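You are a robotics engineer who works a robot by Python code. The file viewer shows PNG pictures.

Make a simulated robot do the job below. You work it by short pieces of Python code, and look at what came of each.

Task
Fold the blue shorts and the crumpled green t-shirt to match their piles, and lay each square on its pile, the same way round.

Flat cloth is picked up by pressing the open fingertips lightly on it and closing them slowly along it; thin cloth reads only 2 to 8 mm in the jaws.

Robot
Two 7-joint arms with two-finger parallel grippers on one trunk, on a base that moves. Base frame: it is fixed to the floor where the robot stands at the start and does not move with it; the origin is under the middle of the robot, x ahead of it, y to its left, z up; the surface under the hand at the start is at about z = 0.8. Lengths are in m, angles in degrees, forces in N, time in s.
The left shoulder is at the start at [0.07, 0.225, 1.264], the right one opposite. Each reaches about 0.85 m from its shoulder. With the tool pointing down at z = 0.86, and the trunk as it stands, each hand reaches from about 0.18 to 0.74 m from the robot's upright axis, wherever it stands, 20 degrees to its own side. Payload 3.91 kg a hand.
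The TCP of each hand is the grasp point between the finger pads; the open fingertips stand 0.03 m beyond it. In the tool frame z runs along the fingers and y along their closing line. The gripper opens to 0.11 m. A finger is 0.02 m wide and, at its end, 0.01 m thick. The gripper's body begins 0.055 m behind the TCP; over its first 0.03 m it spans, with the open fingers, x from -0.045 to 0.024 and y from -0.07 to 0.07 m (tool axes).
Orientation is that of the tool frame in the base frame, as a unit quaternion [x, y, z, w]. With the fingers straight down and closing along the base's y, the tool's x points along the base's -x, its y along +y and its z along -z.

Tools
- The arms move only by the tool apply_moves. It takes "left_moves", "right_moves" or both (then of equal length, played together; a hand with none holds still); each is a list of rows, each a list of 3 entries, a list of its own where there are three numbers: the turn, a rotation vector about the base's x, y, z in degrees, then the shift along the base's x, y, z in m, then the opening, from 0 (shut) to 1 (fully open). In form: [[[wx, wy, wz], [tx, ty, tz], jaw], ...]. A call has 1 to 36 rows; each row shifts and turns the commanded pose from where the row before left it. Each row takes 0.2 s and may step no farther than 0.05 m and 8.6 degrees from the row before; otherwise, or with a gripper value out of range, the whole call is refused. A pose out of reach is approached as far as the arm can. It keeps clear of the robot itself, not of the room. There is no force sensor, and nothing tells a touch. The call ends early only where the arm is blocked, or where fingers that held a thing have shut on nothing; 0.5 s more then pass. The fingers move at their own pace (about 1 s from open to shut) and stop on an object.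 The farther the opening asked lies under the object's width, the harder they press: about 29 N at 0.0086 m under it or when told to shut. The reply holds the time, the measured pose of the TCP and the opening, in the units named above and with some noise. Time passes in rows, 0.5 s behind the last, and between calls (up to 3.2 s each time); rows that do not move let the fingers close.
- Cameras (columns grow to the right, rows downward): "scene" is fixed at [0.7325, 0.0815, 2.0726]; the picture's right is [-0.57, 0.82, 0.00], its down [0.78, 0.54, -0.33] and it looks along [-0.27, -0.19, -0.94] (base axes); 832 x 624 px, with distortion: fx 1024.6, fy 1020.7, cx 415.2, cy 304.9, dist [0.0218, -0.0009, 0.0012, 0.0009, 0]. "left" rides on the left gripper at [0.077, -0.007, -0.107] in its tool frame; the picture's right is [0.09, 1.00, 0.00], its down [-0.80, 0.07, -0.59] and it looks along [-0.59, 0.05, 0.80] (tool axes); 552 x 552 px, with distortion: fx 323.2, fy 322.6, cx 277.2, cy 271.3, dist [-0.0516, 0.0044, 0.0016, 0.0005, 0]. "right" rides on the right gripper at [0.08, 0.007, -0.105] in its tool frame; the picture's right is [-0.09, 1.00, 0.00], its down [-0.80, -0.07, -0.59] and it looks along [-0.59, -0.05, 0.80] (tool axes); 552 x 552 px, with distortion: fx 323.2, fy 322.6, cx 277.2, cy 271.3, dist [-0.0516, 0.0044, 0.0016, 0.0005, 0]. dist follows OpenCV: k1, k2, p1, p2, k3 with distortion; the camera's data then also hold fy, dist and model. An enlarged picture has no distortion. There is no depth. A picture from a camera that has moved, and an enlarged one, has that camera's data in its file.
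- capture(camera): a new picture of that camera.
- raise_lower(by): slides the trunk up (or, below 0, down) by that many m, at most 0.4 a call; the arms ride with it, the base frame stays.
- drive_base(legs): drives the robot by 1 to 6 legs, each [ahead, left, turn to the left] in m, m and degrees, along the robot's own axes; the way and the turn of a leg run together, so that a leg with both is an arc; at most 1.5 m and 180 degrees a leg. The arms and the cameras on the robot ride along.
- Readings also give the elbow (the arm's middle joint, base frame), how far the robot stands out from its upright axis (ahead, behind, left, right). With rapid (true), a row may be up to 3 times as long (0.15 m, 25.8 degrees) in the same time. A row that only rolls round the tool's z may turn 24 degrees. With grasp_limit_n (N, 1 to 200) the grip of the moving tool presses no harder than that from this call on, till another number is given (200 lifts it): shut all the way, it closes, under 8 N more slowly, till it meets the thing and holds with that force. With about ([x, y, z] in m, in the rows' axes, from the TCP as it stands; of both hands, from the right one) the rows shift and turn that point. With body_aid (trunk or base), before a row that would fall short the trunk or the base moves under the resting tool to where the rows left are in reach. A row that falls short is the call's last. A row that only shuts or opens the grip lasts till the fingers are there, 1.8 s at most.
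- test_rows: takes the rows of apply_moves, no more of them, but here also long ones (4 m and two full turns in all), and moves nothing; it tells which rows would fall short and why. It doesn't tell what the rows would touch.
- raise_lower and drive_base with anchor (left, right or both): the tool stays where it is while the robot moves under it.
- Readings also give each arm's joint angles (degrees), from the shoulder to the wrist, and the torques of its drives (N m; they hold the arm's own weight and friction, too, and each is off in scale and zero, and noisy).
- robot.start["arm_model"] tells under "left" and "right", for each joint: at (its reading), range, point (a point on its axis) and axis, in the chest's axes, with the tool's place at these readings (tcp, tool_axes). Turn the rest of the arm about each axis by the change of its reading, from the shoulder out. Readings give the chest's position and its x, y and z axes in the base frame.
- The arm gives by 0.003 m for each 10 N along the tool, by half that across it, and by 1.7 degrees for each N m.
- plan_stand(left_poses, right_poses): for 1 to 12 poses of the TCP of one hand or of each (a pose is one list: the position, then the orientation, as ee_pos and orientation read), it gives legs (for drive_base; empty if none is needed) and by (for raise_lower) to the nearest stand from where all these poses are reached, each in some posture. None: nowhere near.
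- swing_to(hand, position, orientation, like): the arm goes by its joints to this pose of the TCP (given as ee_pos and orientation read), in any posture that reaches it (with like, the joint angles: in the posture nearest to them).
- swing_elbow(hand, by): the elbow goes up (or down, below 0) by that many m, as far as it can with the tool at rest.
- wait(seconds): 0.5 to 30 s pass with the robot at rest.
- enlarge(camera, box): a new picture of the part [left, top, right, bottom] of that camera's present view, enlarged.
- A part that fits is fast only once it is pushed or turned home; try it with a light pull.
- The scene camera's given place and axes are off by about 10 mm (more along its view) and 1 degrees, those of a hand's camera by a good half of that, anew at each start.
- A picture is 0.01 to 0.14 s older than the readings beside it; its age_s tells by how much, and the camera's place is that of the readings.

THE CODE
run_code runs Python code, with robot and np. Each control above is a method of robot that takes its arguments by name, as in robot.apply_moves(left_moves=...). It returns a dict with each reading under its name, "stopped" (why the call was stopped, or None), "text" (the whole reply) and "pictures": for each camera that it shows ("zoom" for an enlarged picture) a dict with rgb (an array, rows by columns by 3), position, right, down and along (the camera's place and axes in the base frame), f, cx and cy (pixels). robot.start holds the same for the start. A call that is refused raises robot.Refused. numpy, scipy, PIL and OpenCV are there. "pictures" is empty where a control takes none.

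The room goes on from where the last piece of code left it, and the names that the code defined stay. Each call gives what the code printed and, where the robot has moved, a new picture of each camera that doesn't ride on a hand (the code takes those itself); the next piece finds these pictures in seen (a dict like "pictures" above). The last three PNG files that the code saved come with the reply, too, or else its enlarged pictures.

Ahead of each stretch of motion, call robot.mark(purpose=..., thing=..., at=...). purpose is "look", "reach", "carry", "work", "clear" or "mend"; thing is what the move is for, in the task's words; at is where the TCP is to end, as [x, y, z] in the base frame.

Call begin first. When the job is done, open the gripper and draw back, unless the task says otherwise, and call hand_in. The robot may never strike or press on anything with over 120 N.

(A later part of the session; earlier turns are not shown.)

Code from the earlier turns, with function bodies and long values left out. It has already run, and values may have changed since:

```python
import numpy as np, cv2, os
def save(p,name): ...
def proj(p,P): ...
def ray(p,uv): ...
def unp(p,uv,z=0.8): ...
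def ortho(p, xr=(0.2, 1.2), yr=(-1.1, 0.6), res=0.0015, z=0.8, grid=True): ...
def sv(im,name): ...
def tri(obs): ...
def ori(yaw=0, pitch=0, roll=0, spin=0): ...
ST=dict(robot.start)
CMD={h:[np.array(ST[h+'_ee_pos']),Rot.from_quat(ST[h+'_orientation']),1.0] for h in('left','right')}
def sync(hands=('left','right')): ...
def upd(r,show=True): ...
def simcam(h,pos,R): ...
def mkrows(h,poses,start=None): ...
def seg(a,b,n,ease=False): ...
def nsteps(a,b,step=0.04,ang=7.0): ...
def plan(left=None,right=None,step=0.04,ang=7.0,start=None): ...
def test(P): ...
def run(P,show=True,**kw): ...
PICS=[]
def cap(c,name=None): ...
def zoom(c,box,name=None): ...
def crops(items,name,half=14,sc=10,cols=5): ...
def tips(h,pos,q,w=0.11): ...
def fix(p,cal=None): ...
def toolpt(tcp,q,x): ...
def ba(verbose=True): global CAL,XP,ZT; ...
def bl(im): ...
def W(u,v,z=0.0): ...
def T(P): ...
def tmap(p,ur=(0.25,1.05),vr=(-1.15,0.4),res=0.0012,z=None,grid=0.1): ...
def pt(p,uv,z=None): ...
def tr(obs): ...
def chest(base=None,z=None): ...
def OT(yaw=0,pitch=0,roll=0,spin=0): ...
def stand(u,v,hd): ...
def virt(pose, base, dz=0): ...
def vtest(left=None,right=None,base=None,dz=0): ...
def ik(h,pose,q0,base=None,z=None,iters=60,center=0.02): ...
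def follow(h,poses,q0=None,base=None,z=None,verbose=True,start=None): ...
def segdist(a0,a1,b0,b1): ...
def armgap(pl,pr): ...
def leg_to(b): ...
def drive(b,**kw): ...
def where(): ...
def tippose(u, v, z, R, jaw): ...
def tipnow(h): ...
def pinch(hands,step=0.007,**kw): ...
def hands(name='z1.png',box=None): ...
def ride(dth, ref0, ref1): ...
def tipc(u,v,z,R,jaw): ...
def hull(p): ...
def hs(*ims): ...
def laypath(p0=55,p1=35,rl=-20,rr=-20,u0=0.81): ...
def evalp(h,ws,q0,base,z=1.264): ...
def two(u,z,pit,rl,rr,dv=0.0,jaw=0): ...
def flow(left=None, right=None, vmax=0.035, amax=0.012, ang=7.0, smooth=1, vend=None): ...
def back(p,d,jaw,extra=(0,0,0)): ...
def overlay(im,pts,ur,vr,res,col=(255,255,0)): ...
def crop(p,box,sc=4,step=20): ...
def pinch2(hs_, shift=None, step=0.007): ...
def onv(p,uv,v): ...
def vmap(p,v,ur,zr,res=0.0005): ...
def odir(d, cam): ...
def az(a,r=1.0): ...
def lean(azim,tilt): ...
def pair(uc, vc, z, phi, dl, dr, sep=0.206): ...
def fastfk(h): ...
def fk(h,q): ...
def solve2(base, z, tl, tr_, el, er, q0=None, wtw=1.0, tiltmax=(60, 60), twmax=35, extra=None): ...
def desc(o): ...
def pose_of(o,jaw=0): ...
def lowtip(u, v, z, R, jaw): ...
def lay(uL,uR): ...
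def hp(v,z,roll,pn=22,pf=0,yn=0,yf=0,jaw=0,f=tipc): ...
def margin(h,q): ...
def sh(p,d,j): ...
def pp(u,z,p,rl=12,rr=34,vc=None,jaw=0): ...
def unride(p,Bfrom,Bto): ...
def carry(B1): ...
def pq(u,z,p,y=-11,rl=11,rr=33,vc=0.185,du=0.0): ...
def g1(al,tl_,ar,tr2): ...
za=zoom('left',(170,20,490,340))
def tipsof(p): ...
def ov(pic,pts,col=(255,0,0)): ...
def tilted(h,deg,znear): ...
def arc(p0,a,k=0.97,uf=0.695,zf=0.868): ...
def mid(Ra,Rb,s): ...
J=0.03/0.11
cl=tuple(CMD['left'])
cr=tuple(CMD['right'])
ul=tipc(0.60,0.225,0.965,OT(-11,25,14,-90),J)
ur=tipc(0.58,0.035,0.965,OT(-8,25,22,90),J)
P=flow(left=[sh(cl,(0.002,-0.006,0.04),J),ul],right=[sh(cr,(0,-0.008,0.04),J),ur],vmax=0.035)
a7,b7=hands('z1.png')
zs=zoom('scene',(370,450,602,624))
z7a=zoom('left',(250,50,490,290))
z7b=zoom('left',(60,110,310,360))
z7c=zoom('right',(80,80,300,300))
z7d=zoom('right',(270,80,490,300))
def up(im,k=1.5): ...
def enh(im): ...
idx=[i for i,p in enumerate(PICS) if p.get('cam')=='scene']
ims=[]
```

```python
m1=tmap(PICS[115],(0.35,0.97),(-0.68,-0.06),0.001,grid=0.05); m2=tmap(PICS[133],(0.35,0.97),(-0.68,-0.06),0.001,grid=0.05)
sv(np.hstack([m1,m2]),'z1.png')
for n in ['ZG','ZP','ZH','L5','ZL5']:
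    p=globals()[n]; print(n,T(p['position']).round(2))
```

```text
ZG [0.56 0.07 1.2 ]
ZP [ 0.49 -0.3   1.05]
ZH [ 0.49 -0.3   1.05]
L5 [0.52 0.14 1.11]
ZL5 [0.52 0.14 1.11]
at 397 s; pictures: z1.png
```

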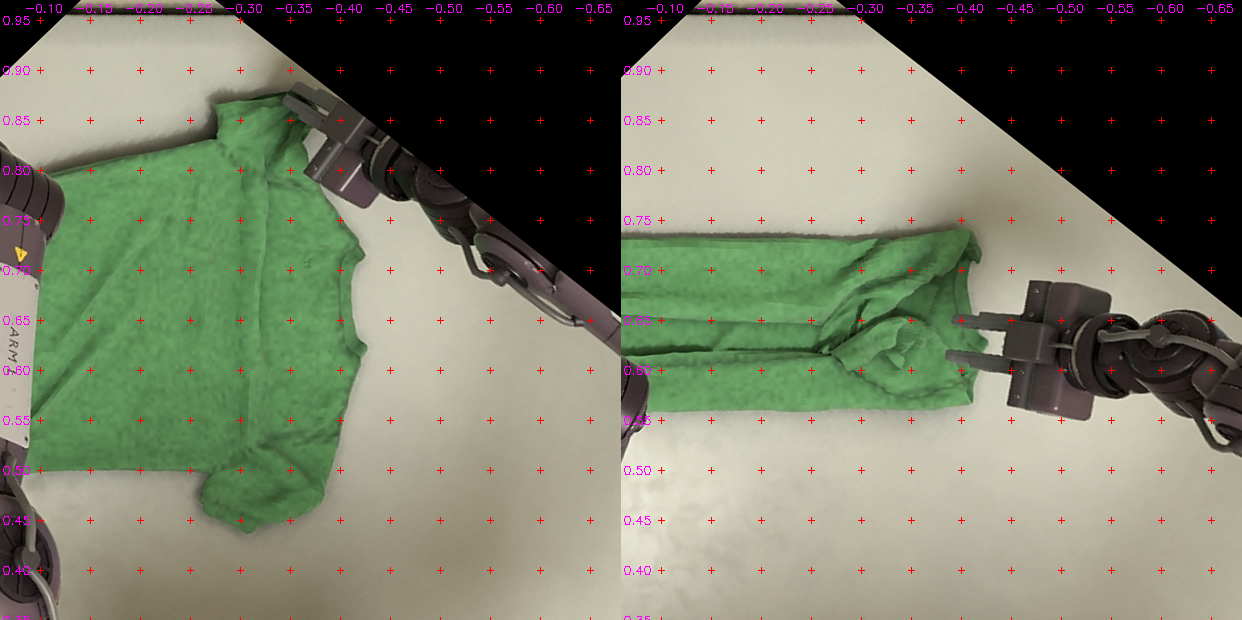

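```python
print(T(a7['position']),T(b7['position']))
# features: hem corner bump and seam peak in the earlier (za, zl) and present (z7a) left pictures
for n,uv in [('peak',(905-552,88)),('bump',(930-552,63)),('hemL',(985-552,102)),('hemL2',(1015-552,133)),('rcorner',(1006-552,433))]:
    print(n,[T(pt(z7a,uv,z)).round(3) for z in(0.82,0.84,0.86,0.88)])
Bn=ST['robot x, y, heading']
B5=stand(0.245,-0.197,17.5)
RF=odir(lean(45,32),az(5))
HL=tipc(0.79,0.275,0.95,RF,J); 
print(hull(HL).max(0))
pl=unride(HL,Bn,B5)
o=follow('left',[pl])
follow('left',[HL,tipc(0.81,0.30,0.86,RF,J),tipc(0.86,0.305,0.84,RF,J),tipc(0.86,0.27,0.92,RF,0),tipc(0.865,0.185,0.875,RF,0)],q0=o[-1][0],base=B5,z=1.265)
print(hull(tipc(0.86,0.305,0.84,RF,J)).max(0))
print(T(unride(tuple(CMD['right']),B5,Bn)[0]))
```

```text
[0.53942427 0.28102361 1.1005    ] [ 0.51692466 -0.08309002  1.0472    ]
peak [array([[0.773, 0.438, 0.82 ]]), array([[0.753, 0.434, 0.84 ]]), array([[0.733, 0.43 , 0.86 ]]), array([[0.713, 0.425, 0.88 ]])]
bump [array([[0.785, 0.45 , 0.82 ]]), array([[0.764, 0.445, 0.84 ]]), array([[0.743, 0.44 , 0.86 ]]), array([[0.723, 0.434, 0.88 ]])]
hemL [array([[0.827, 0.439, 0.82 ]]), array([[0.804, 0.435, 0.84 ]]), array([[0.78, 0.43, 0.86]]), array([[0.756, 0.426, 0.88 ]])]
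hemL2 [array([[0.855, 0.428, 0.82 ]]), array([[0.829, 0.424, 0.84 ]]), array([[0.803, 0.421, 0.86 ]]), array([[0.777, 0.417, 0.88 ]])]
rcorner [array([[0.918, 0.262, 0.82 ]]), array([[0.888, 0.27 , 0.84 ]]), array([[0.858, 0.278, 0.86 ]]), array([[0.827, 0.286, 0.88 ]])]
[0.84150741 0.311057   1.13454631]
   left [0.5  0.26 0.98] err 0.000 0.0 worst 0.000 [ 104.   34. -123.   81.  -58.  -16.  -61.] elb [0.15 0.26 1.31] j5 [0.41 0.18 1.21]
   left [0.78 0.26 0.98] err 0.000 0.0 worst 0.000 [ 103.   35. -123.   81.  -58.  -17.  -61.] elb [0.44 0.27 1.31] j5 [0.69 0.18 1.21]
   left [0.8  0.29 0.89] err 0.000 0.0 worst 0.000 [  90.   30. -124.   66.  -46.  -16.  -68.] elb [0.46 0.25 1.26] j5 [0.71 0.21 1.12]
   left [0.85 0.29 0.87] err 0.000 0.0 worst 0.000 [  83.   18. -123.   42.  -44.   -8.  -74.] elb [0.5  0.2  1.22] j5 [0.75 0.2  1.09]
   left [0.85 0.26 0.95] err 0.000 0.0 worst 0.000 [  93.   22. -118.   56.  -55.  -12.  -70.] elb [0.49 0.22 1.27] j5 [0.75 0.17 1.18]
   left [0.85 0.17 0.9 ] err 0.000 0.0 worst 0.000 [  87.   13. -116.   54.  -57.  -18.  -63.] elb [0.51 0.17 1.24] j5 [0.76 0.09 1.13]
[0.91150741 0.341057   1.02454631]
[0.84192427 0.02422867 0.99020942]
at 397 s; pictures: none, as the robot has not moved
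```

```python
for p in (a7,z7a,za): print({k:(np.round(v,3) if k in('position','right','down','along','f','cx','cy','tcp','q') else v) for k,v in p.items() if k!='rgb'})
print(pt(a7,(403,88),0.86),pt(z7a,(353,88),0.86))
```

```text
{'position': array([0.579, 0.186, 1.1  ]), 'right': array([ 0.866, -0.238,  0.44 ]), 'down': array([-0.42 , -0.824,  0.381]), 'along': array([ 0.272, -0.515, -0.813]), 'f': np.float64(323.2), 'cx': np.float64(277.2), 'cy': np.float64(271.3), 'fy': 322.6, 'dist': array([-0.0516,  0.0044,  0.0016,  0.0005,  0.    ]), 'model': 'radial', 'age_s': 0.044, 'cam': 'left', 'tcp': array([0.615, 0.118, 0.992]), 'q': array([0.783, 0.572, 0.218, 0.111])}
{'position': array([0.579, 0.186, 1.1  ]), 'right': array([ 0.866, -0.238,  0.44 ]), 'down': array([-0.42 , -0.824,  0.381]), 'along': array([ 0.272, -0.515, -0.813]), 'f': np.float64(706.4), 'cx': np.float64(62.2), 'cy': np.float64(510.6), 'age_s': 0.044, 'cam': 'left', 'tcp': array([0.615, 0.118, 0.992]), 'q': array([0.783, 0.572, 0.218, 0.111])}
{'position': array([0.692, 0.148, 1.106]), 'right': array([ 0.911, -0.252,  0.326]), 'down': array([-0.378, -0.825,  0.421]), 'along': array([ 0.163, -0.506, -0.847]), 'f': np.float64(528.4), 'cx': np.float64(183.2), 'cy': np.float64(437.1), 'age_s': 0.037, 'cam': 'left', 'tcp': array([0.714, 0.081, 0.993]), 'q': array([0.799, 0.572, 0.171, 0.071])}
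[[0.7906 0.2966 0.86  ]] [[0.7947 0.2998 0.86  ]]
at 397 s; pictures: none, as the robot has not moved
```

```python
B5=stand(0.245,-0.2,18)
RF=odir(lean(45,32),az(15))
HL=tipc(0.825,0.272,0.945,RF,J); print(hull(HL).max(0))
pl=unride(HL,Bn,B5)
o=follow('left',[pl])
follow('left',[HL,tipc(0.81,0.30,0.86,RF,J),tipc(0.86,0.305,0.83,RF,J)],q0=o[-1][0],base=B5,z=1.265)
print(hull(pl).max(0),hull(unride(tuple(CMD['right']),B5,Bn)).max(0))
P=flow(left=[pl],vmax=0.035,ang=8); test(P); print(len(P['left']),max(hull(p)[:,1].max() for p in P['left']))
```

```text
[0.87810164 0.30703408 1.13371804]
   left [0.54 0.26 0.97] err 0.000 0.0 worst 0.000 [ 100.   27. -122.   69.  -57.  -12.  -54.] elb [0.18 0.23 1.3 ] j5 [0.44 0.17 1.2 ]
   left [0.81 0.26 0.97] err 0.000 0.0 worst 0.000 [ 100.   28. -122.   70.  -57.  -13.  -54.] elb [0.46 0.24 1.3 ] j5 [0.72 0.18 1.2 ]
   left [0.8  0.29 0.89] err 0.000 0.0 worst 0.000 [  90.   29. -124.   65.  -46.  -16.  -58.] elb [0.46 0.25 1.25] j5 [0.71 0.21 1.12]
   left [0.85 0.29 0.86] err 0.000 0.0 worst 0.000 [  81.   16. -123.   39.  -43.   -7.  -64.] elb [0.5  0.19 1.21] j5 [0.75 0.2  1.08]
[0.60165732 0.30531481 1.13371804] [0.87838385 0.06171749 1.13930336]
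every row is in reach
13 0.312885804135685
at 397 s; pictures: scene
```

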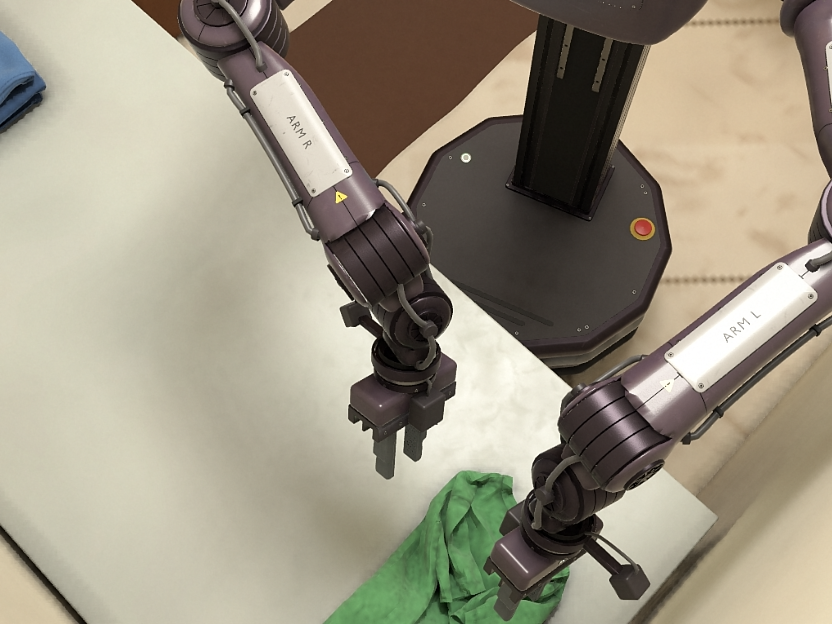

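```python
robot.mark(purpose='mend',thing='green t-shirt',at=[float(x) for x in W(0.83,0.29,0.88)])
run(P,False)
a8=cap('left'); z8=zoom('left',(130,30,420,320))
drive(B5); where()
a9,b9=hands('z2.png')
sv(np.hstack([a8['rgb'],z8['rgb']]),'z1.png')
z9=zoom('left',(130,110,380,360)); save(z9,'z3.png')
```

```text
t 403.2 stopped None base [0.203, -0.2375, 8.3] chest [0.2095, -0.2369, 1.2641]
  left [0.845, 0.1207, 0.9706] [0.961, 0.011, 0.226, -0.156] w 0.0302 q [101.5, 28.1, -123.4, 71.2, -56.1, -12.2, -52.4] elb [0.488, 0.158, 1.308]
  right [0.8317, -0.1146, 0.9899] [-0.594, 0.753, -0.065, 0.276] w 0.0304 q [81.9, 12.0, -86.2, 71.9, -62.2, -29.2, 72.1] elb [0.602, -0.452, 1.224]
stand [ 0.24 -0.2   0.  ] 18.0 out [0.72, 0.26, 0.43, 0.34]
left [0.8125 0.2615 0.9706] cmd [0.8125 0.2615 0.9706] w 0.0302 elb [0.45 0.24 1.31] tq [19.24, -0.27, 7.62, -2.75, 0.37, -0.58, 0.01]
right [0.8391 0.0273 0.9899] cmd [0.8391 0.0273 0.9899] w 0.0304 elb [ 0.67 -0.34  1.22] tq [18.3, 0.18, 8.74, 1.54, 0.65, -0.53, 0.17]
at 403 s; pictures: scene, z2.png, z1.png, z3.png
```

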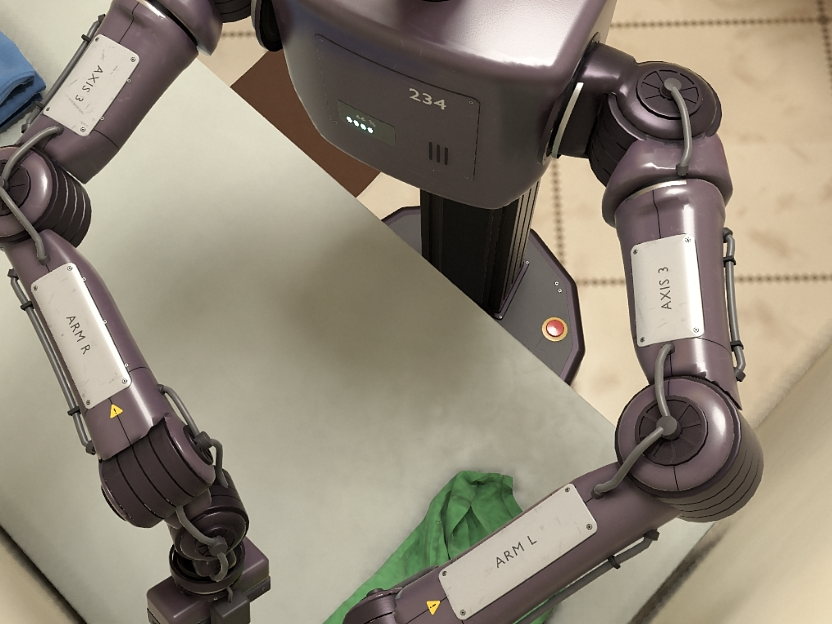

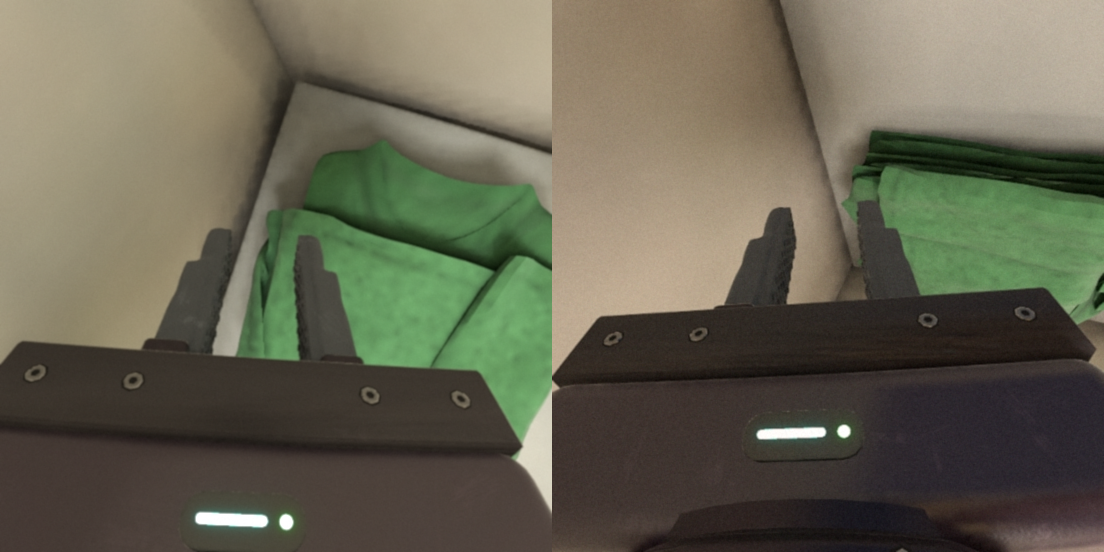

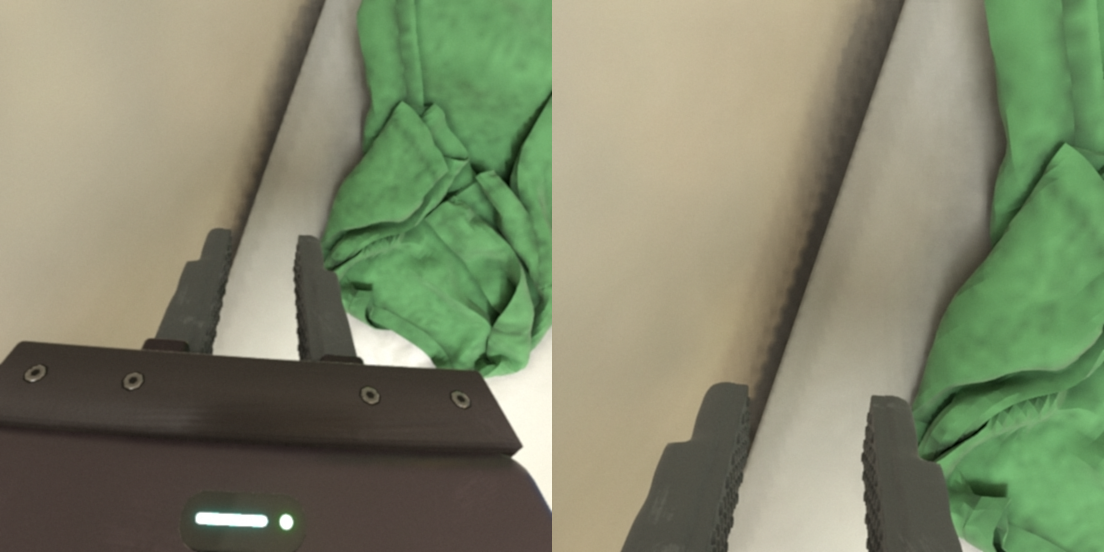

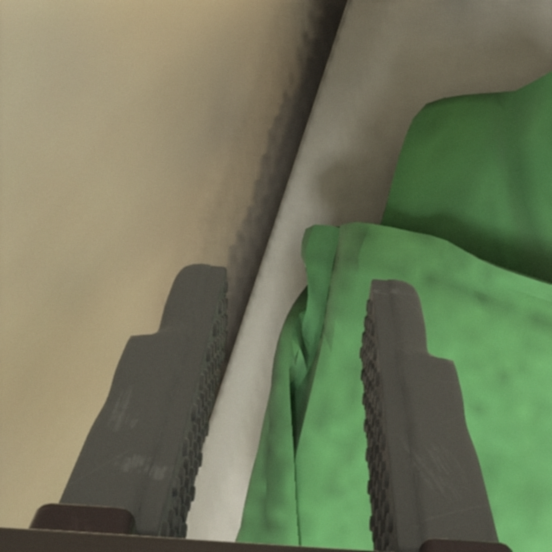

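```python
z9b=zoom('left',(215,190,375,350)); z9r=zoom('right',(270,110,450,290))
def gridded(im,step=50):
    im=im.copy()
    for x in range(0,im.shape[1],step): cv2.line(im,(x,0),(x,6),(255,0,0),1); cv2.putText(im,str(x),(x+2,16),0,0.35,(255,0,0),1)
    for y in range(0,im.shape[0],step): cv2.line(im,(0,y),(6,y),(255,0,0),1); cv2.putText(im,str(y),(8,y+4),0,0.35,(255,0,0),1)
    return im
def enh2(im,k=0.8):
    g=im.astype(np.float32); l=g.mean(2,keepdims=True); bl=cv2.GaussianBlur(l,(0,0),10)[...,None]
    return np.clip(g*(1+k*(l-bl)/(bl+10)),0,255).astype(np.uint8)
c7=cv2.resize(z7a['rgb'][30:230,250:450],(552,552),interpolation=cv2.INTER_CUBIC)
sv(np.hstack([gridded(enh2(z9b['rgb'])),gridded(enh2(c7))]),'z1.png')
sv(gridded(enh2(z9r['rgb'])),'z2.png')
sv(tmap(a9,(0.72,0.96),(0.08,0.36),0.0004,z=0.862,grid=0.02),'z3.png')
```

```text
at 403 s; pictures: z1.png, z2.png, z3.png
```

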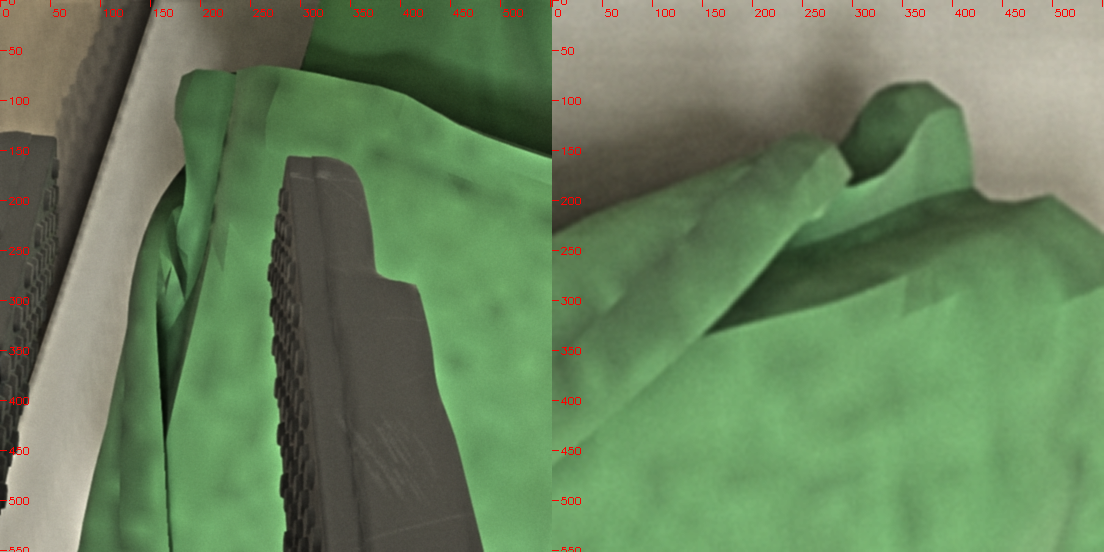

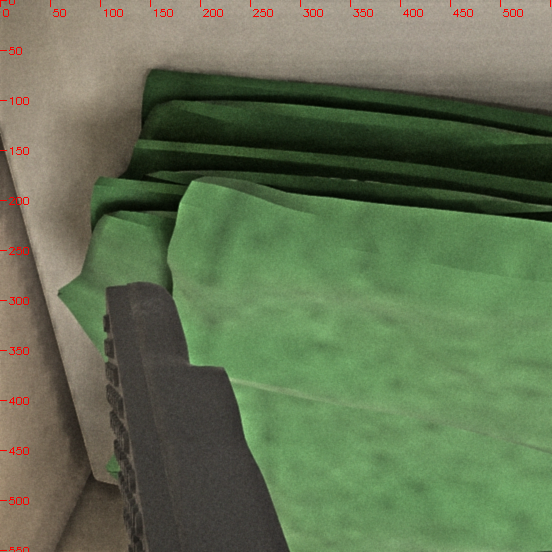

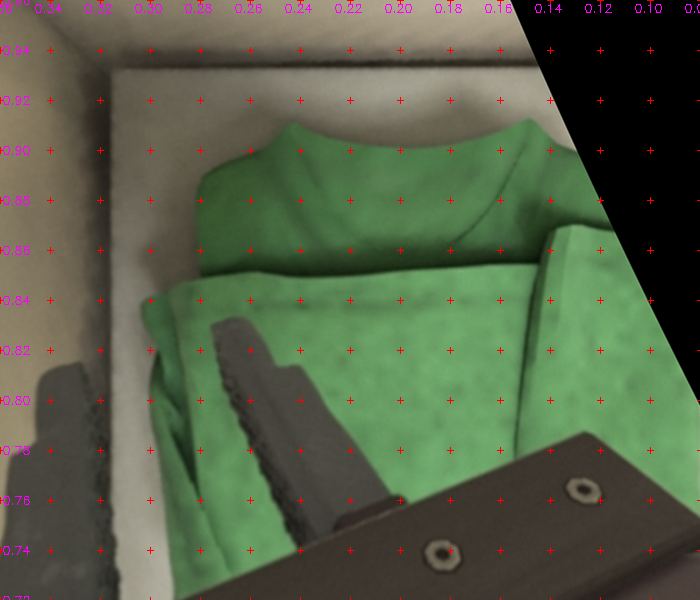

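```python
def c7p(x,y): return (250+x*200/552,30+y*200/552)
print('bump',tr([(z9b,(188,72)),(z7a,c7p(378,82))]))
print('bump2',tr([(z9b,(205,70)),(z7a,c7p(410,108))]))
print('notch',tr([(z9b,(236,72)),(z7a,c7p(420,188))]))
print('hem shoulder',tr([(z9b,(275,68)),(z7a,c7p(500,195))]))
for q in [(168,265),(178,208),(160,290),(150,240)]:
    print('peak',q,tr([(z9b,q),(z7a,c7p(280,143))]),tr([(z9b,q),(z7a,c7p(300,175))]))
print('cross',tr([(z9b,(165,440)),(z7a,c7p(152,335))]))
print('pile L neck',tr([(a9,(384,140)),(z7a,(1055-552,206))]))
print('pile R neck',tr([(a9,(531,185)),(z7a,(1025-552,396)),(z9r,(58,293))]))
print('r flap corner',tr([(a9,(517,256)),(z7a,(1006-552,433))]))
print('hem mid',tr([(a9,(497,270)),(z7a,(978-552,424))]))
```

```text
bump (array([0.8385, 0.3108, 0.8354]), [[-0.1, -0.0], [-0.0, 0.0]])
bump2 (array([0.8406, 0.3061, 0.8401]), [[-2.0, -1.1], [-0.6, 1.4]])
notch (array([0.8425, 0.2964, 0.8429]), [[4.1, 2.5], [1.2, -2.9]])
hem shoulder (array([0.8472, 0.2901, 0.8528]), [[-12.4, -6.9], [-3.2, 8.2]])
peak (168, 265) (array([0.797 , 0.2984, 0.8553]), [[-14.8, -8.0], [-3.6, 11.1]]) (array([0.7977, 0.2956, 0.8595]), [[-8.5, -4.7], [-2.1, 6.3]])
peak (178, 208) (array([0.8083, 0.3011, 0.8449]), [[-6.3, -3.5], [-1.6, 4.7]]) (array([0.8088, 0.2982, 0.8496]), [[-0.0, -0.0], [-0.0, 0.0]])
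peak (160, 290) (array([0.7919, 0.2976, 0.86  ]), [[-17.2, -9.2], [-4.2, 13.0]]) (array([0.7928, 0.2949, 0.864 ]), [[-10.9, -6.0], [-2.7, 8.1]])
peak (150, 240) (array([0.8001, 0.3017, 0.8534]), [[-2.5, -1.4], [-0.7, 1.9]]) (array([0.8008, 0.2988, 0.8577]), [[3.7, 2.1], [1.0, -2.7]])
cross (array([0.7628, 0.2788, 0.8697]), [[-2.5, -1.5], [-0.5, 1.9]])
pile L neck (array([0.914 , 0.2436, 0.8495]), [[0.0, 0.0], [0.0, -0.1]])
pile R neck (array([0.9138, 0.1442, 0.8517]), [[-1.3, 1.4], [-1.4, 0.2], [-4.8, 1.2]])
r flap corner (array([0.867 , 0.1421, 0.8776]), [[1.3, 0.7], [-0.1, -1.5]])
hem mid (array([0.8554, 0.1467, 0.8697]), [[0.0, 0.0], [-0.0, -0.0]])
at 403 s; pictures: none, as the robot has not moved
```

```python
for q in [(60,318),(130,280),(200,232),(260,186),(306,150)]: print(pt(z7a,q,0.873),end=' ')
print()
for q in [(60,218),(110,180),(170,132),(230,120),(290,105)]: print(pt(z7a,q,0.86),end=' ')
print()
Bn=ST['robot x, y, heading']
RF2=odir(lean(24,28),az(25)); JF=0.038/0.11
gF=tippose(0.7445,0.282,0.864,RF2,JF); print([T(x).round(3) for x in tipsof(gF)],hull(gF).max(0))
for B in [stand(0.24,-0.2,18),stand(0.175,-0.205,18.5),stand(0.16,-0.22,20)]:
    print('B')
    el=unride(tuple(CMD['left']),B,Bn)
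    follow('left',[el,sh(gF,(0,0,0.04),JF),gF,tipc(0.755,0.25,0.935,RF2,0),tipc(0.76,0.185,0.88,RF2,0),tipc(0.84,0.28,0.875,odir(lean(30,38),az(25)),0),tipc(0.845,0.19,0.875,odir(lean(30,38),az(25)),0)],base=B,z=1.265)
```

```text
[[0.6526 0.2355 0.873 ]] [[0.6816 0.2441 0.873 ]] [[0.7121 0.2567 0.873 ]] [[0.7391 0.2696 0.873 ]] [[0.7604 0.28   0.873 ]] 
[[0.6619 0.2667 0.86  ]] [[0.6827 0.2769 0.86  ]] [[0.7082 0.2903 0.86  ]] [[0.7348 0.2924 0.86  ]] [[0.763  0.2957 0.86  ]] 
[array([0.736, 0.299, 0.864]), array([0.751, 0.306, 0.872]), array([0.753, 0.265, 0.864]), array([0.767, 0.272, 0.873])] [0.79349094 0.3416527  1.0576326 ]
B
   left [0.81 0.26 0.97] err 0.000 0.0 worst 0.000 [ 100.   27. -123.   69.  -56.  -12.  -54.] elb [0.46 0.24 1.3 ] j5 [0.72 0.18 1.2 ]
   left [0.74 0.28 0.93] err 0.000 0.0 worst 0.000 [  97.   49. -119.   86.  -47.  -13.  -46.] elb [0.37 0.3  1.28] j5 [0.63 0.25 1.17]
   left [0.74 0.28 0.89] err 0.000 0.0 worst 0.000 [  92.   47. -119.   83.  -42.  -14.  -48.] elb [0.38 0.3  1.26] j5 [0.63 0.25 1.13]
   left [0.74 0.24 0.96] err 0.000 0.0 worst 0.000 [  98.   47. -114.   90.  -53.  -16.  -42.] elb [0.38 0.3  1.29] j5 [0.64 0.21 1.2 ]
   left [0.75 0.18 0.91] err 0.000 0.0 worst 0.000 [  90.   39. -114.   90.  -50.  -23.  -35.] elb [0.42 0.28 1.26] j5 [0.65 0.15 1.15]
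   left [0.82 0.27 0.9 ] err 0.000 0.0 worst 0.000 [  87.   34. -116.   68.  -37.  -21.  -51.] elb [0.44 0.26 1.24] j5 [0.69 0.21 1.12]
   left [0.83 0.18 0.9 ] err 0.000 0.0 worst 0.000 [  85.   27. -112.   72.  -44.  -29.  -43.] elb [0.46 0.23 1.23] j5 [0.7  0.13 1.12]
B
   left [0.74 0.26 0.97] err 0.000 0.0 worst 0.000 [ 100.   27. -123.   69.  -56.  -12.  -54.] elb [0.39 0.23 1.3 ] j5 [0.65 0.17 1.2 ]
   left [0.74 0.28 0.93] err 0.000 0.0 worst 0.000 [  93.   36. -117.   67.  -47.   -6.  -49.] elb [0.36 0.26 1.27] j5 [0.63 0.24 1.17]
   left [0.74 0.28 0.89] err 0.000 0.0 worst 0.000 [  88.   34. -117.   63.  -42.   -7.  -50.] elb [0.37 0.26 1.25] j5 [0.63 0.24 1.13]
   left [0.74 0.24 0.96] err 0.000 0.0 worst 0.000 [  95.   35. -113.   72.  -52.   -9.  -46.] elb [0.36 0.26 1.28] j5 [0.63 0.2  1.2 ]
   left [0.75 0.18 0.91] err 0.000 0.0 worst 0.000 [  88.   28. -112.   71.  -50.  -16.  -41.] elb [0.39 0.23 1.25] j5 [0.64 0.15 1.15]
   left [0.82 0.27 0.9 ] err 0.000 0.0 worst 0.000 [  82.   18. -115.   41.  -37.   -9.  -56.] elb [0.42 0.19 1.22] j5 [0.68 0.2  1.11]
   left [0.83 0.18 0.9 ] err 0.000 0.0 worst 0.000 [  82.   13. -112.   47.  -42.  -19.  -49.] elb [0.43 0.17 1.22] j5 [0.69 0.12 1.12]
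B
   left [0.72 0.26 0.97] err 0.000 0.0 worst 0.000 [ 100.   27. -123.   69.  -56.  -12.  -54.] elb [0.36 0.22 1.3 ] j5 [0.63 0.17 1.2 ]
   left [0.74 0.28 0.93] err 0.000 0.0 worst 0.000 [  91.   30. -116.   58.  -46.   -2.  -52.] elb [0.36 0.23 1.26] j5 [0.63 0.23 1.17]
   left [0.74 0.28 0.89] err 0.000 0.0 worst 0.000 [  86.   28. -116.   53.  -42.   -2.  -53.] elb [0.36 0.23 1.24] j5 [0.63 0.23 1.13]
   left [0.74 0.24 0.96] err 0.000 0.0 worst 0.000 [  94.   30. -112.   63.  -51.   -6.  -49.] elb [0.36 0.23 1.27] j5 [0.63 0.2  1.2 ]
   left [0.75 0.18 0.91] err 0.000 0.0 worst 0.000 [  87.   23. -112.   63.  -49.  -12.  -44.] elb [0.38 0.21 1.24] j5 [0.64 0.14 1.14]
   left [0.82 0.27 0.9 ] err 0.000 0.0 worst 0.000 [  78.    7. -116.   20.  -36.   -0.  -60.] elb [0.42 0.13 1.2 ] j5 [0.68 0.19 1.11]
   left [0.83 0.18 0.9 ] err 0.000 0.0 worst 0.000 [  80.    6. -112.   34.  -41.  -13.  -54.] elb [0.42 0.13 1.21] j5 [0.69 0.12 1.11]
at 403 s; pictures: none, as the robot has not moved
```

```python
RF2=odir(lean(28,29),az(26))
gF=tippose(0.7445,0.281,0.864,RF2,JF); print([T(x).round(3) for x in tipsof(gF)],hull(gF).max(0))
robot.mark(purpose='mend',thing='green t-shirt',at=[float(x) for x in gF[0]])
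B6=stand(0.17,-0.21,19); drive(B6)
a10=cap('left'); z10=zoom('left',(190,120,430,360))
sv(np.hstack([a10['rgb'],ov(z10,tipsof(gF))]),'z1.png')
sv(tmap(a10,(0.64,0.90),(0.12,0.36),0.0004,z=0.872,grid=0.02),'z2.png')
where()
```

```text
[array([0.736, 0.298, 0.864]), array([0.75 , 0.305, 0.873]), array([0.753, 0.264, 0.864]), array([0.767, 0.271, 0.872])] [0.79313447 0.33693433 1.05825174]
t 404.9 stopped None base [0.1314, -0.2386, 9.3] chest [0.1359, -0.2351, 1.2642]
  left [0.7662, 0.1337, 0.9715] [0.961, 0.019, 0.226, -0.158] w 0.0302 q [101.4, 28.0, -123.4, 70.9, -56.0, -12.1, -52.5] elb [0.41, 0.164, 1.307]
  right [0.757, -0.102, 0.9908] [-0.601, 0.747, -0.063, 0.277] w 0.0304 q [81.9, 11.9, -86.2, 71.7, -62.1, -29.2, 71.9] elb [0.534, -0.443, 1.224]
stand [ 0.17  -0.213  0.   ] 19.0 out [0.72, 0.26, 0.43, 0.33]
left [0.7327 0.261  0.9715] cmd [0.7327 0.261  0.9715] w 0.0302 elb [0.38 0.23 1.31] tq [18.63, -0.91, 6.94, -3.44, 0.48, -0.33, -0.05]
right [0.7634 0.0272 0.9908] cmd [0.7634 0.0272 0.9908] w 0.0304 elb [ 0.6  -0.35  1.22] tq [17.79, -0.9, 8.3, 1.25, 0.79, -0.34, 0.08]
at 405 s; pictures: scene, z1.png, z2.png
```

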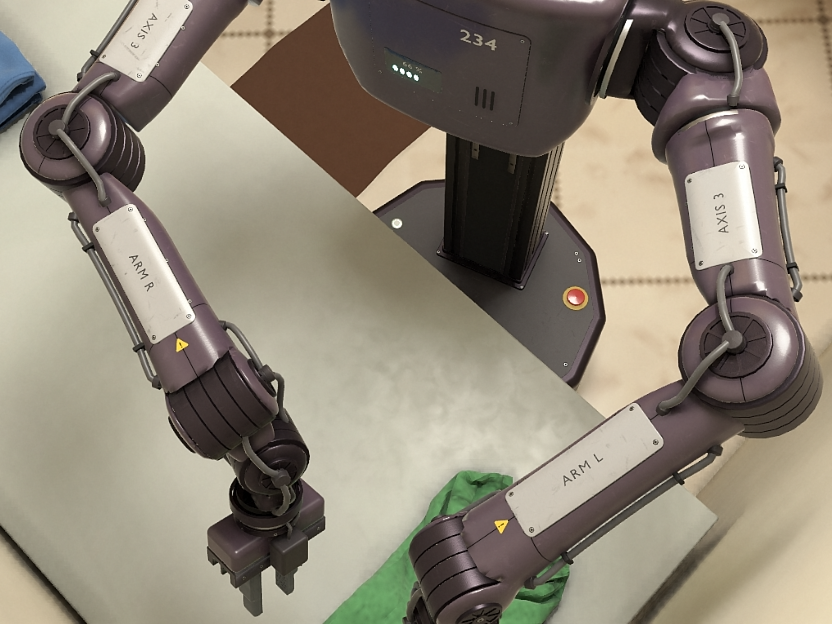

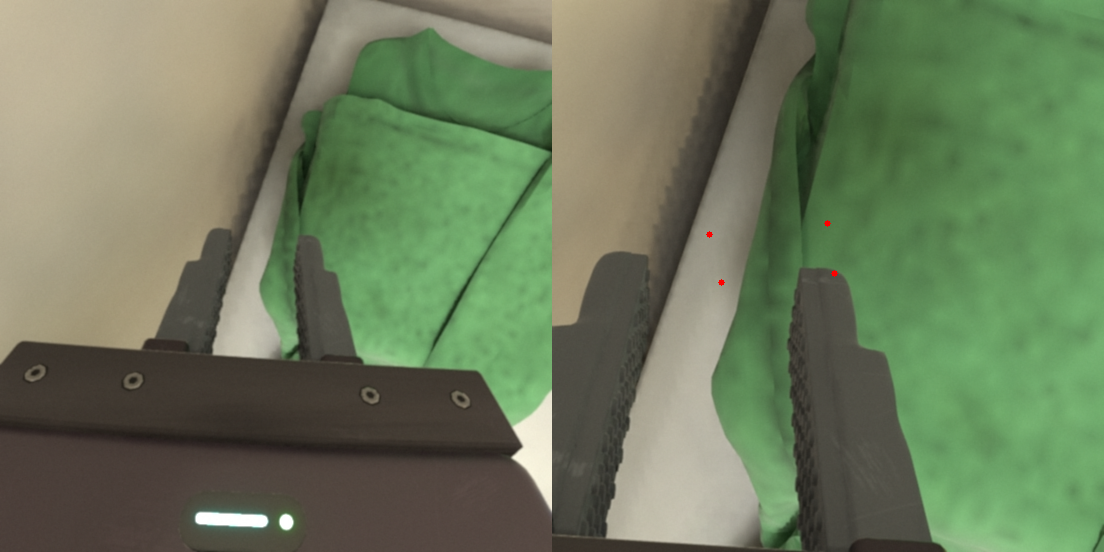

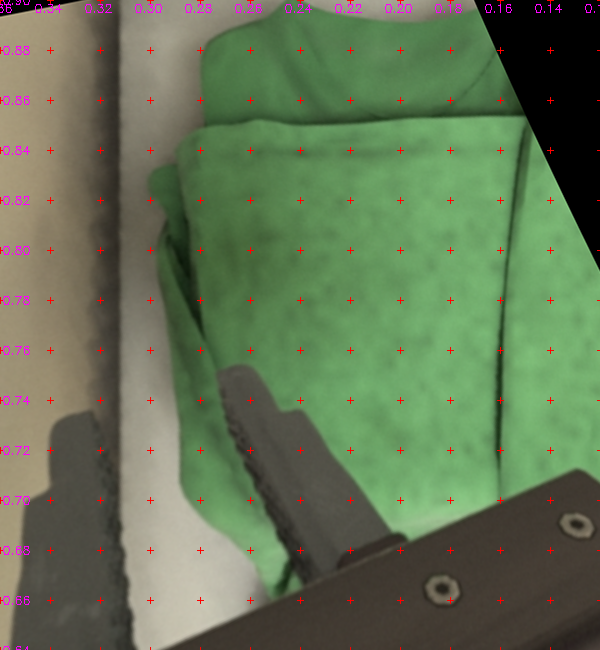

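```python
P=flow(left=[sh(gF,(-0.002,-0.004,0.03),JF),gF],vmax=0.025,amax=0.01,vend=0.006)
run(P); where()
a11=cap('left'); z11=zoom('left',(150,110,390,350)); b11=zoom('right',(150,120,450,420))
sv(np.hstack([z11['rgb'],b11['rgb']]),'z1.png')
```

```text
t 406.6 stopped None base [0.1316, -0.2386, 9.3] chest [0.1371, -0.2352, 1.2642]
  left [0.7765, 0.1484, 0.8964] [0.958, 0.137, 0.247, -0.045] w 0.0378 q [89.8, 31.9, -119.0, 63.0, -42.5, -7.9, -47.9] elb [0.402, 0.18, 1.254]
  right [0.7577, -0.1023, 0.9905] [-0.601, 0.748, -0.063, 0.276] w 0.0304 q [81.9, 12.0, -86.2, 71.8, -62.1, -29.2, 72.0] elb [0.534, -0.443, 1.224]
left [0.7403 0.2773 0.8964] cmd [0.7388 0.2775 0.8946] w 0.0378 elb [0.37 0.25 1.25] tq [16.04, -0.38, 6.13, -1.68, 0.55, 0.09, -0.08]
right [0.7641 0.027  0.9905] cmd [0.7634 0.0272 0.9908] w 0.0304 elb [ 0.6  -0.35  1.22] tq [17.44, -0.87, 8.48, 1.39, 0.88, -0.33, 0.03]
at 407 s; pictures: scene, z1.png
```

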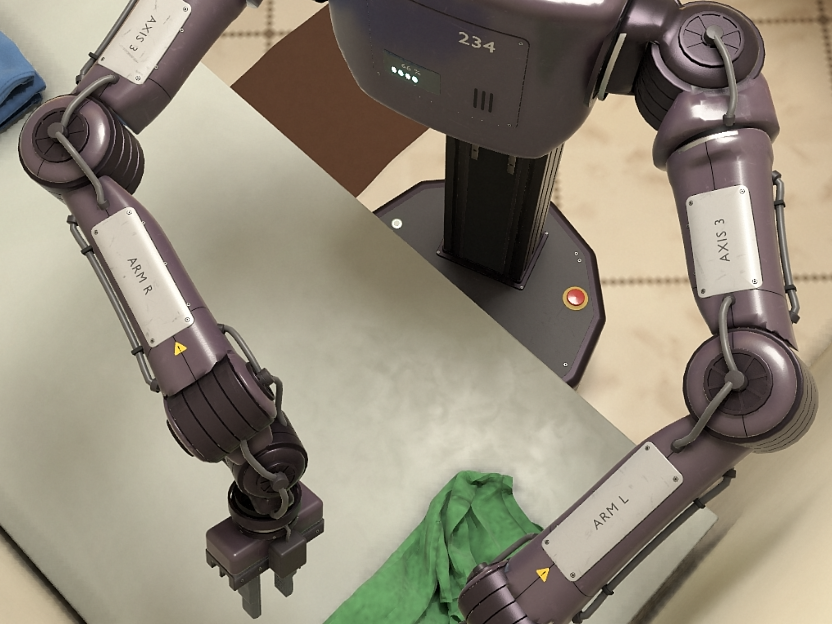

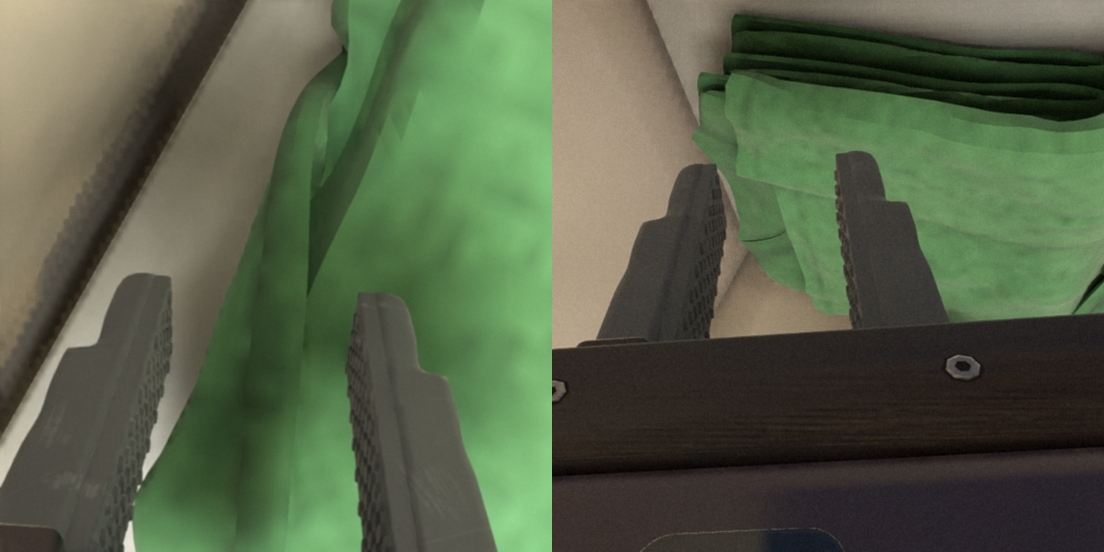

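```python
pinch2(('left',),shift={'left':(0.0055,-0.010,0.003)}); where()
z12=zoom('left',(150,110,390,350)); sv(z12['rgb'],'z1.png')
```

```text
left [0.7457 0.2672 0.8972] cmd [0.7443 0.2675 0.8976] w 0.0025 elb [0.37 0.24 1.25] tq [18.3, 0.35, 7.26, -2.28, 0.74, -0.12, 0.0]
right [0.7647 0.0272 0.9901] cmd [0.7634 0.0272 0.9908] w 0.0304 elb [ 0.6  -0.35  1.22] tq [18.03, -0.22, 8.61, 1.43, 0.7, -0.37, 0.04]
at 408 s; pictures: scene, z1.png
```

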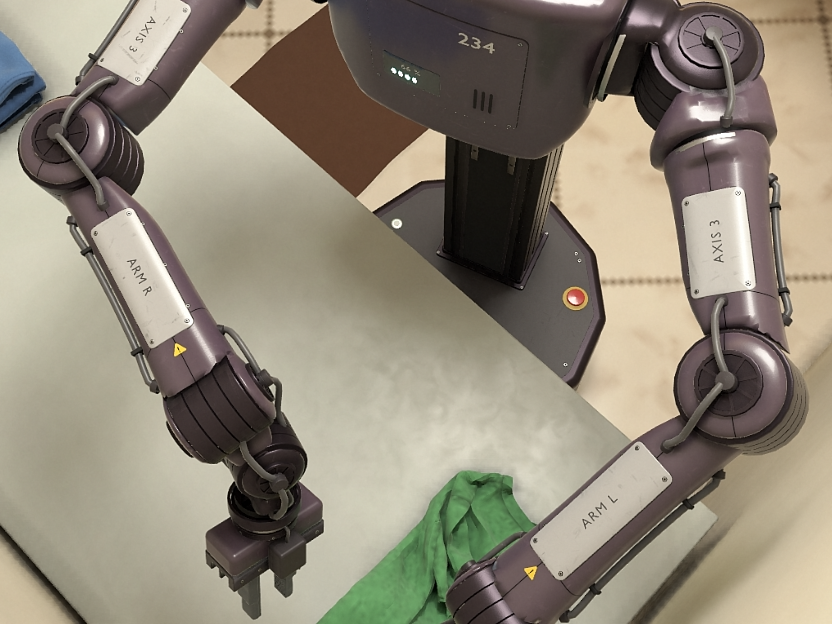

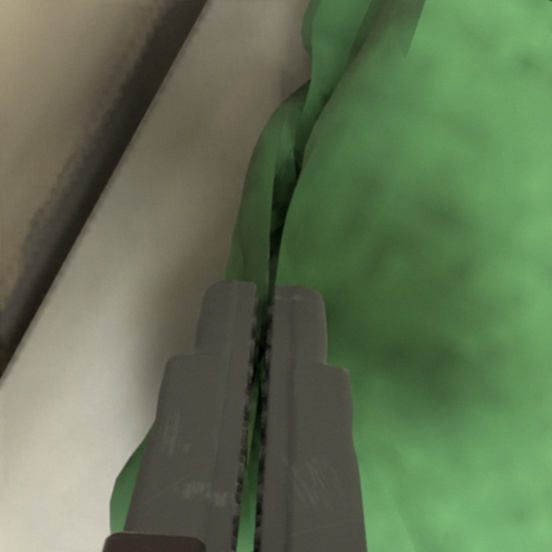

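```python
RF3=odir(lean(20,29),az(8))
f1=tipc(0.762,0.262,0.932,RF3,0); print(hull(f1).max(0),tipnow('left'))
P=flow(left=[f1],vmax=0.025,amax=0.01)
robot.mark(purpose='mend',thing='green t-shirt',at=[float(x) for x in W(0.75,0.19,0.90)])
run(P); where()
a13,b13=hands('z1.png')
sv(np.hstack([zoom('left',(150,60,420,330))['rgb'],zoom('right',(200,140,470,410))['rgb']]),'z2.png')
```

```text
[0.80090106 0.31841907 1.12319677] [0.7513 0.2707 0.8666]
t 409.7 stopped None base [0.1316, -0.2386, 9.3] chest [0.138, -0.235, 1.2641]
  left [0.7819, 0.1266, 0.9576] [0.968, -0.029, 0.246, -0.051] w 0.0025 q [98.7, 33.5, -121.0, 69.6, -44.9, -3.3, -62.8] elb [0.396, 0.187, 1.293]
  right [0.7584, -0.1023, 0.99] [-0.601, 0.748, -0.063, 0.276] w 0.0304 q [81.9, 12.0, -86.2, 71.8, -62.1, -29.2, 72.0] elb [0.534, -0.444, 1.224]
left [0.7493 0.2567 0.9576] cmd [0.7483 0.257  0.9582] w 0.0025 elb [0.36 0.25 1.29] tq [18.87, -0.2, 7.44, -2.62, 0.87, -0.25, -0.13]
right [0.7648 0.0271 0.99  ] cmd [0.7634 0.0272 0.9908] w 0.0304 elb [ 0.6  -0.35  1.22] tq [17.73, -0.44, 8.44, 1.4, 0.75, -0.43, 0.16]
at 411 s; pictures: scene, z1.png, z2.png
```

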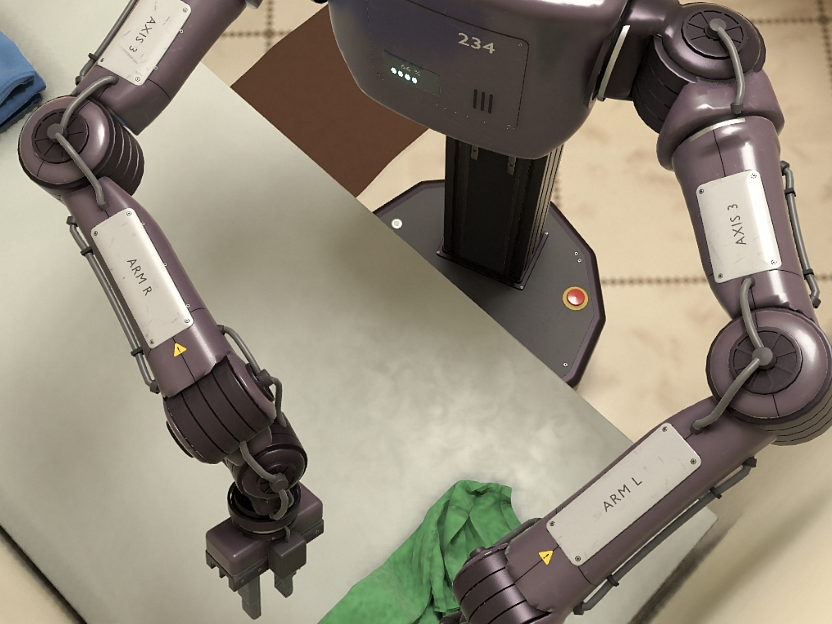

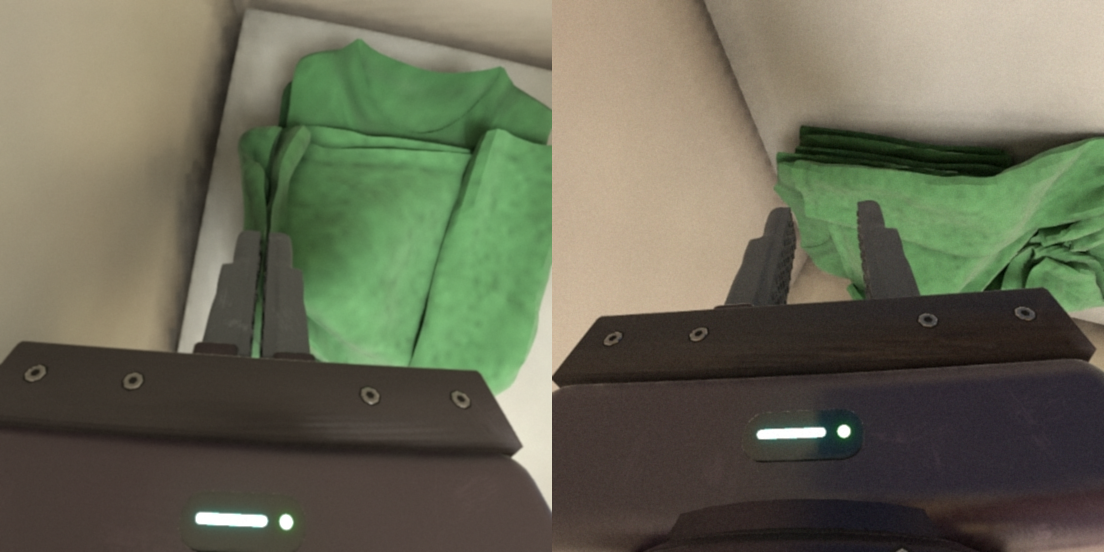

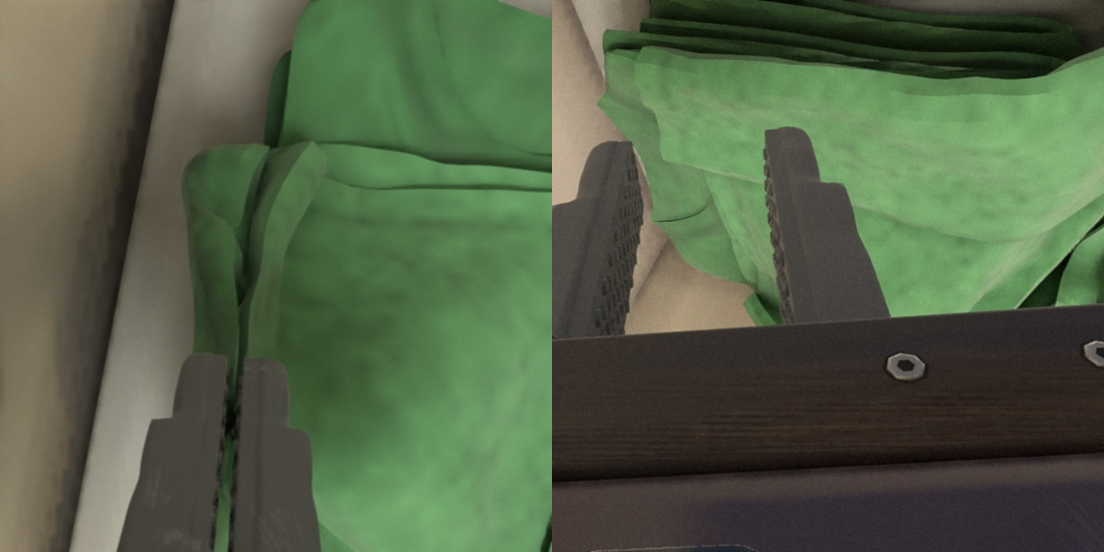

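```python
z13=zoom('left',(215,100,375,260)); z13r=zoom('right',(250,200,400,350))
sv(np.hstack([gridded(enh2(z13['rgb'],1.5)),gridded(enh2(z13r['rgb'],1.5))]),'z1.png')
sv(tmap(a13,(0.64,0.93),(0.05,0.36),0.0005,z=0.87,grid=0.02),'z2.png')
zs=zoom('scene',(310,430,570,624)); save(zs,'z3.png')
```

```text
at 416 s; pictures: z1.png, z2.png, z3.png
```

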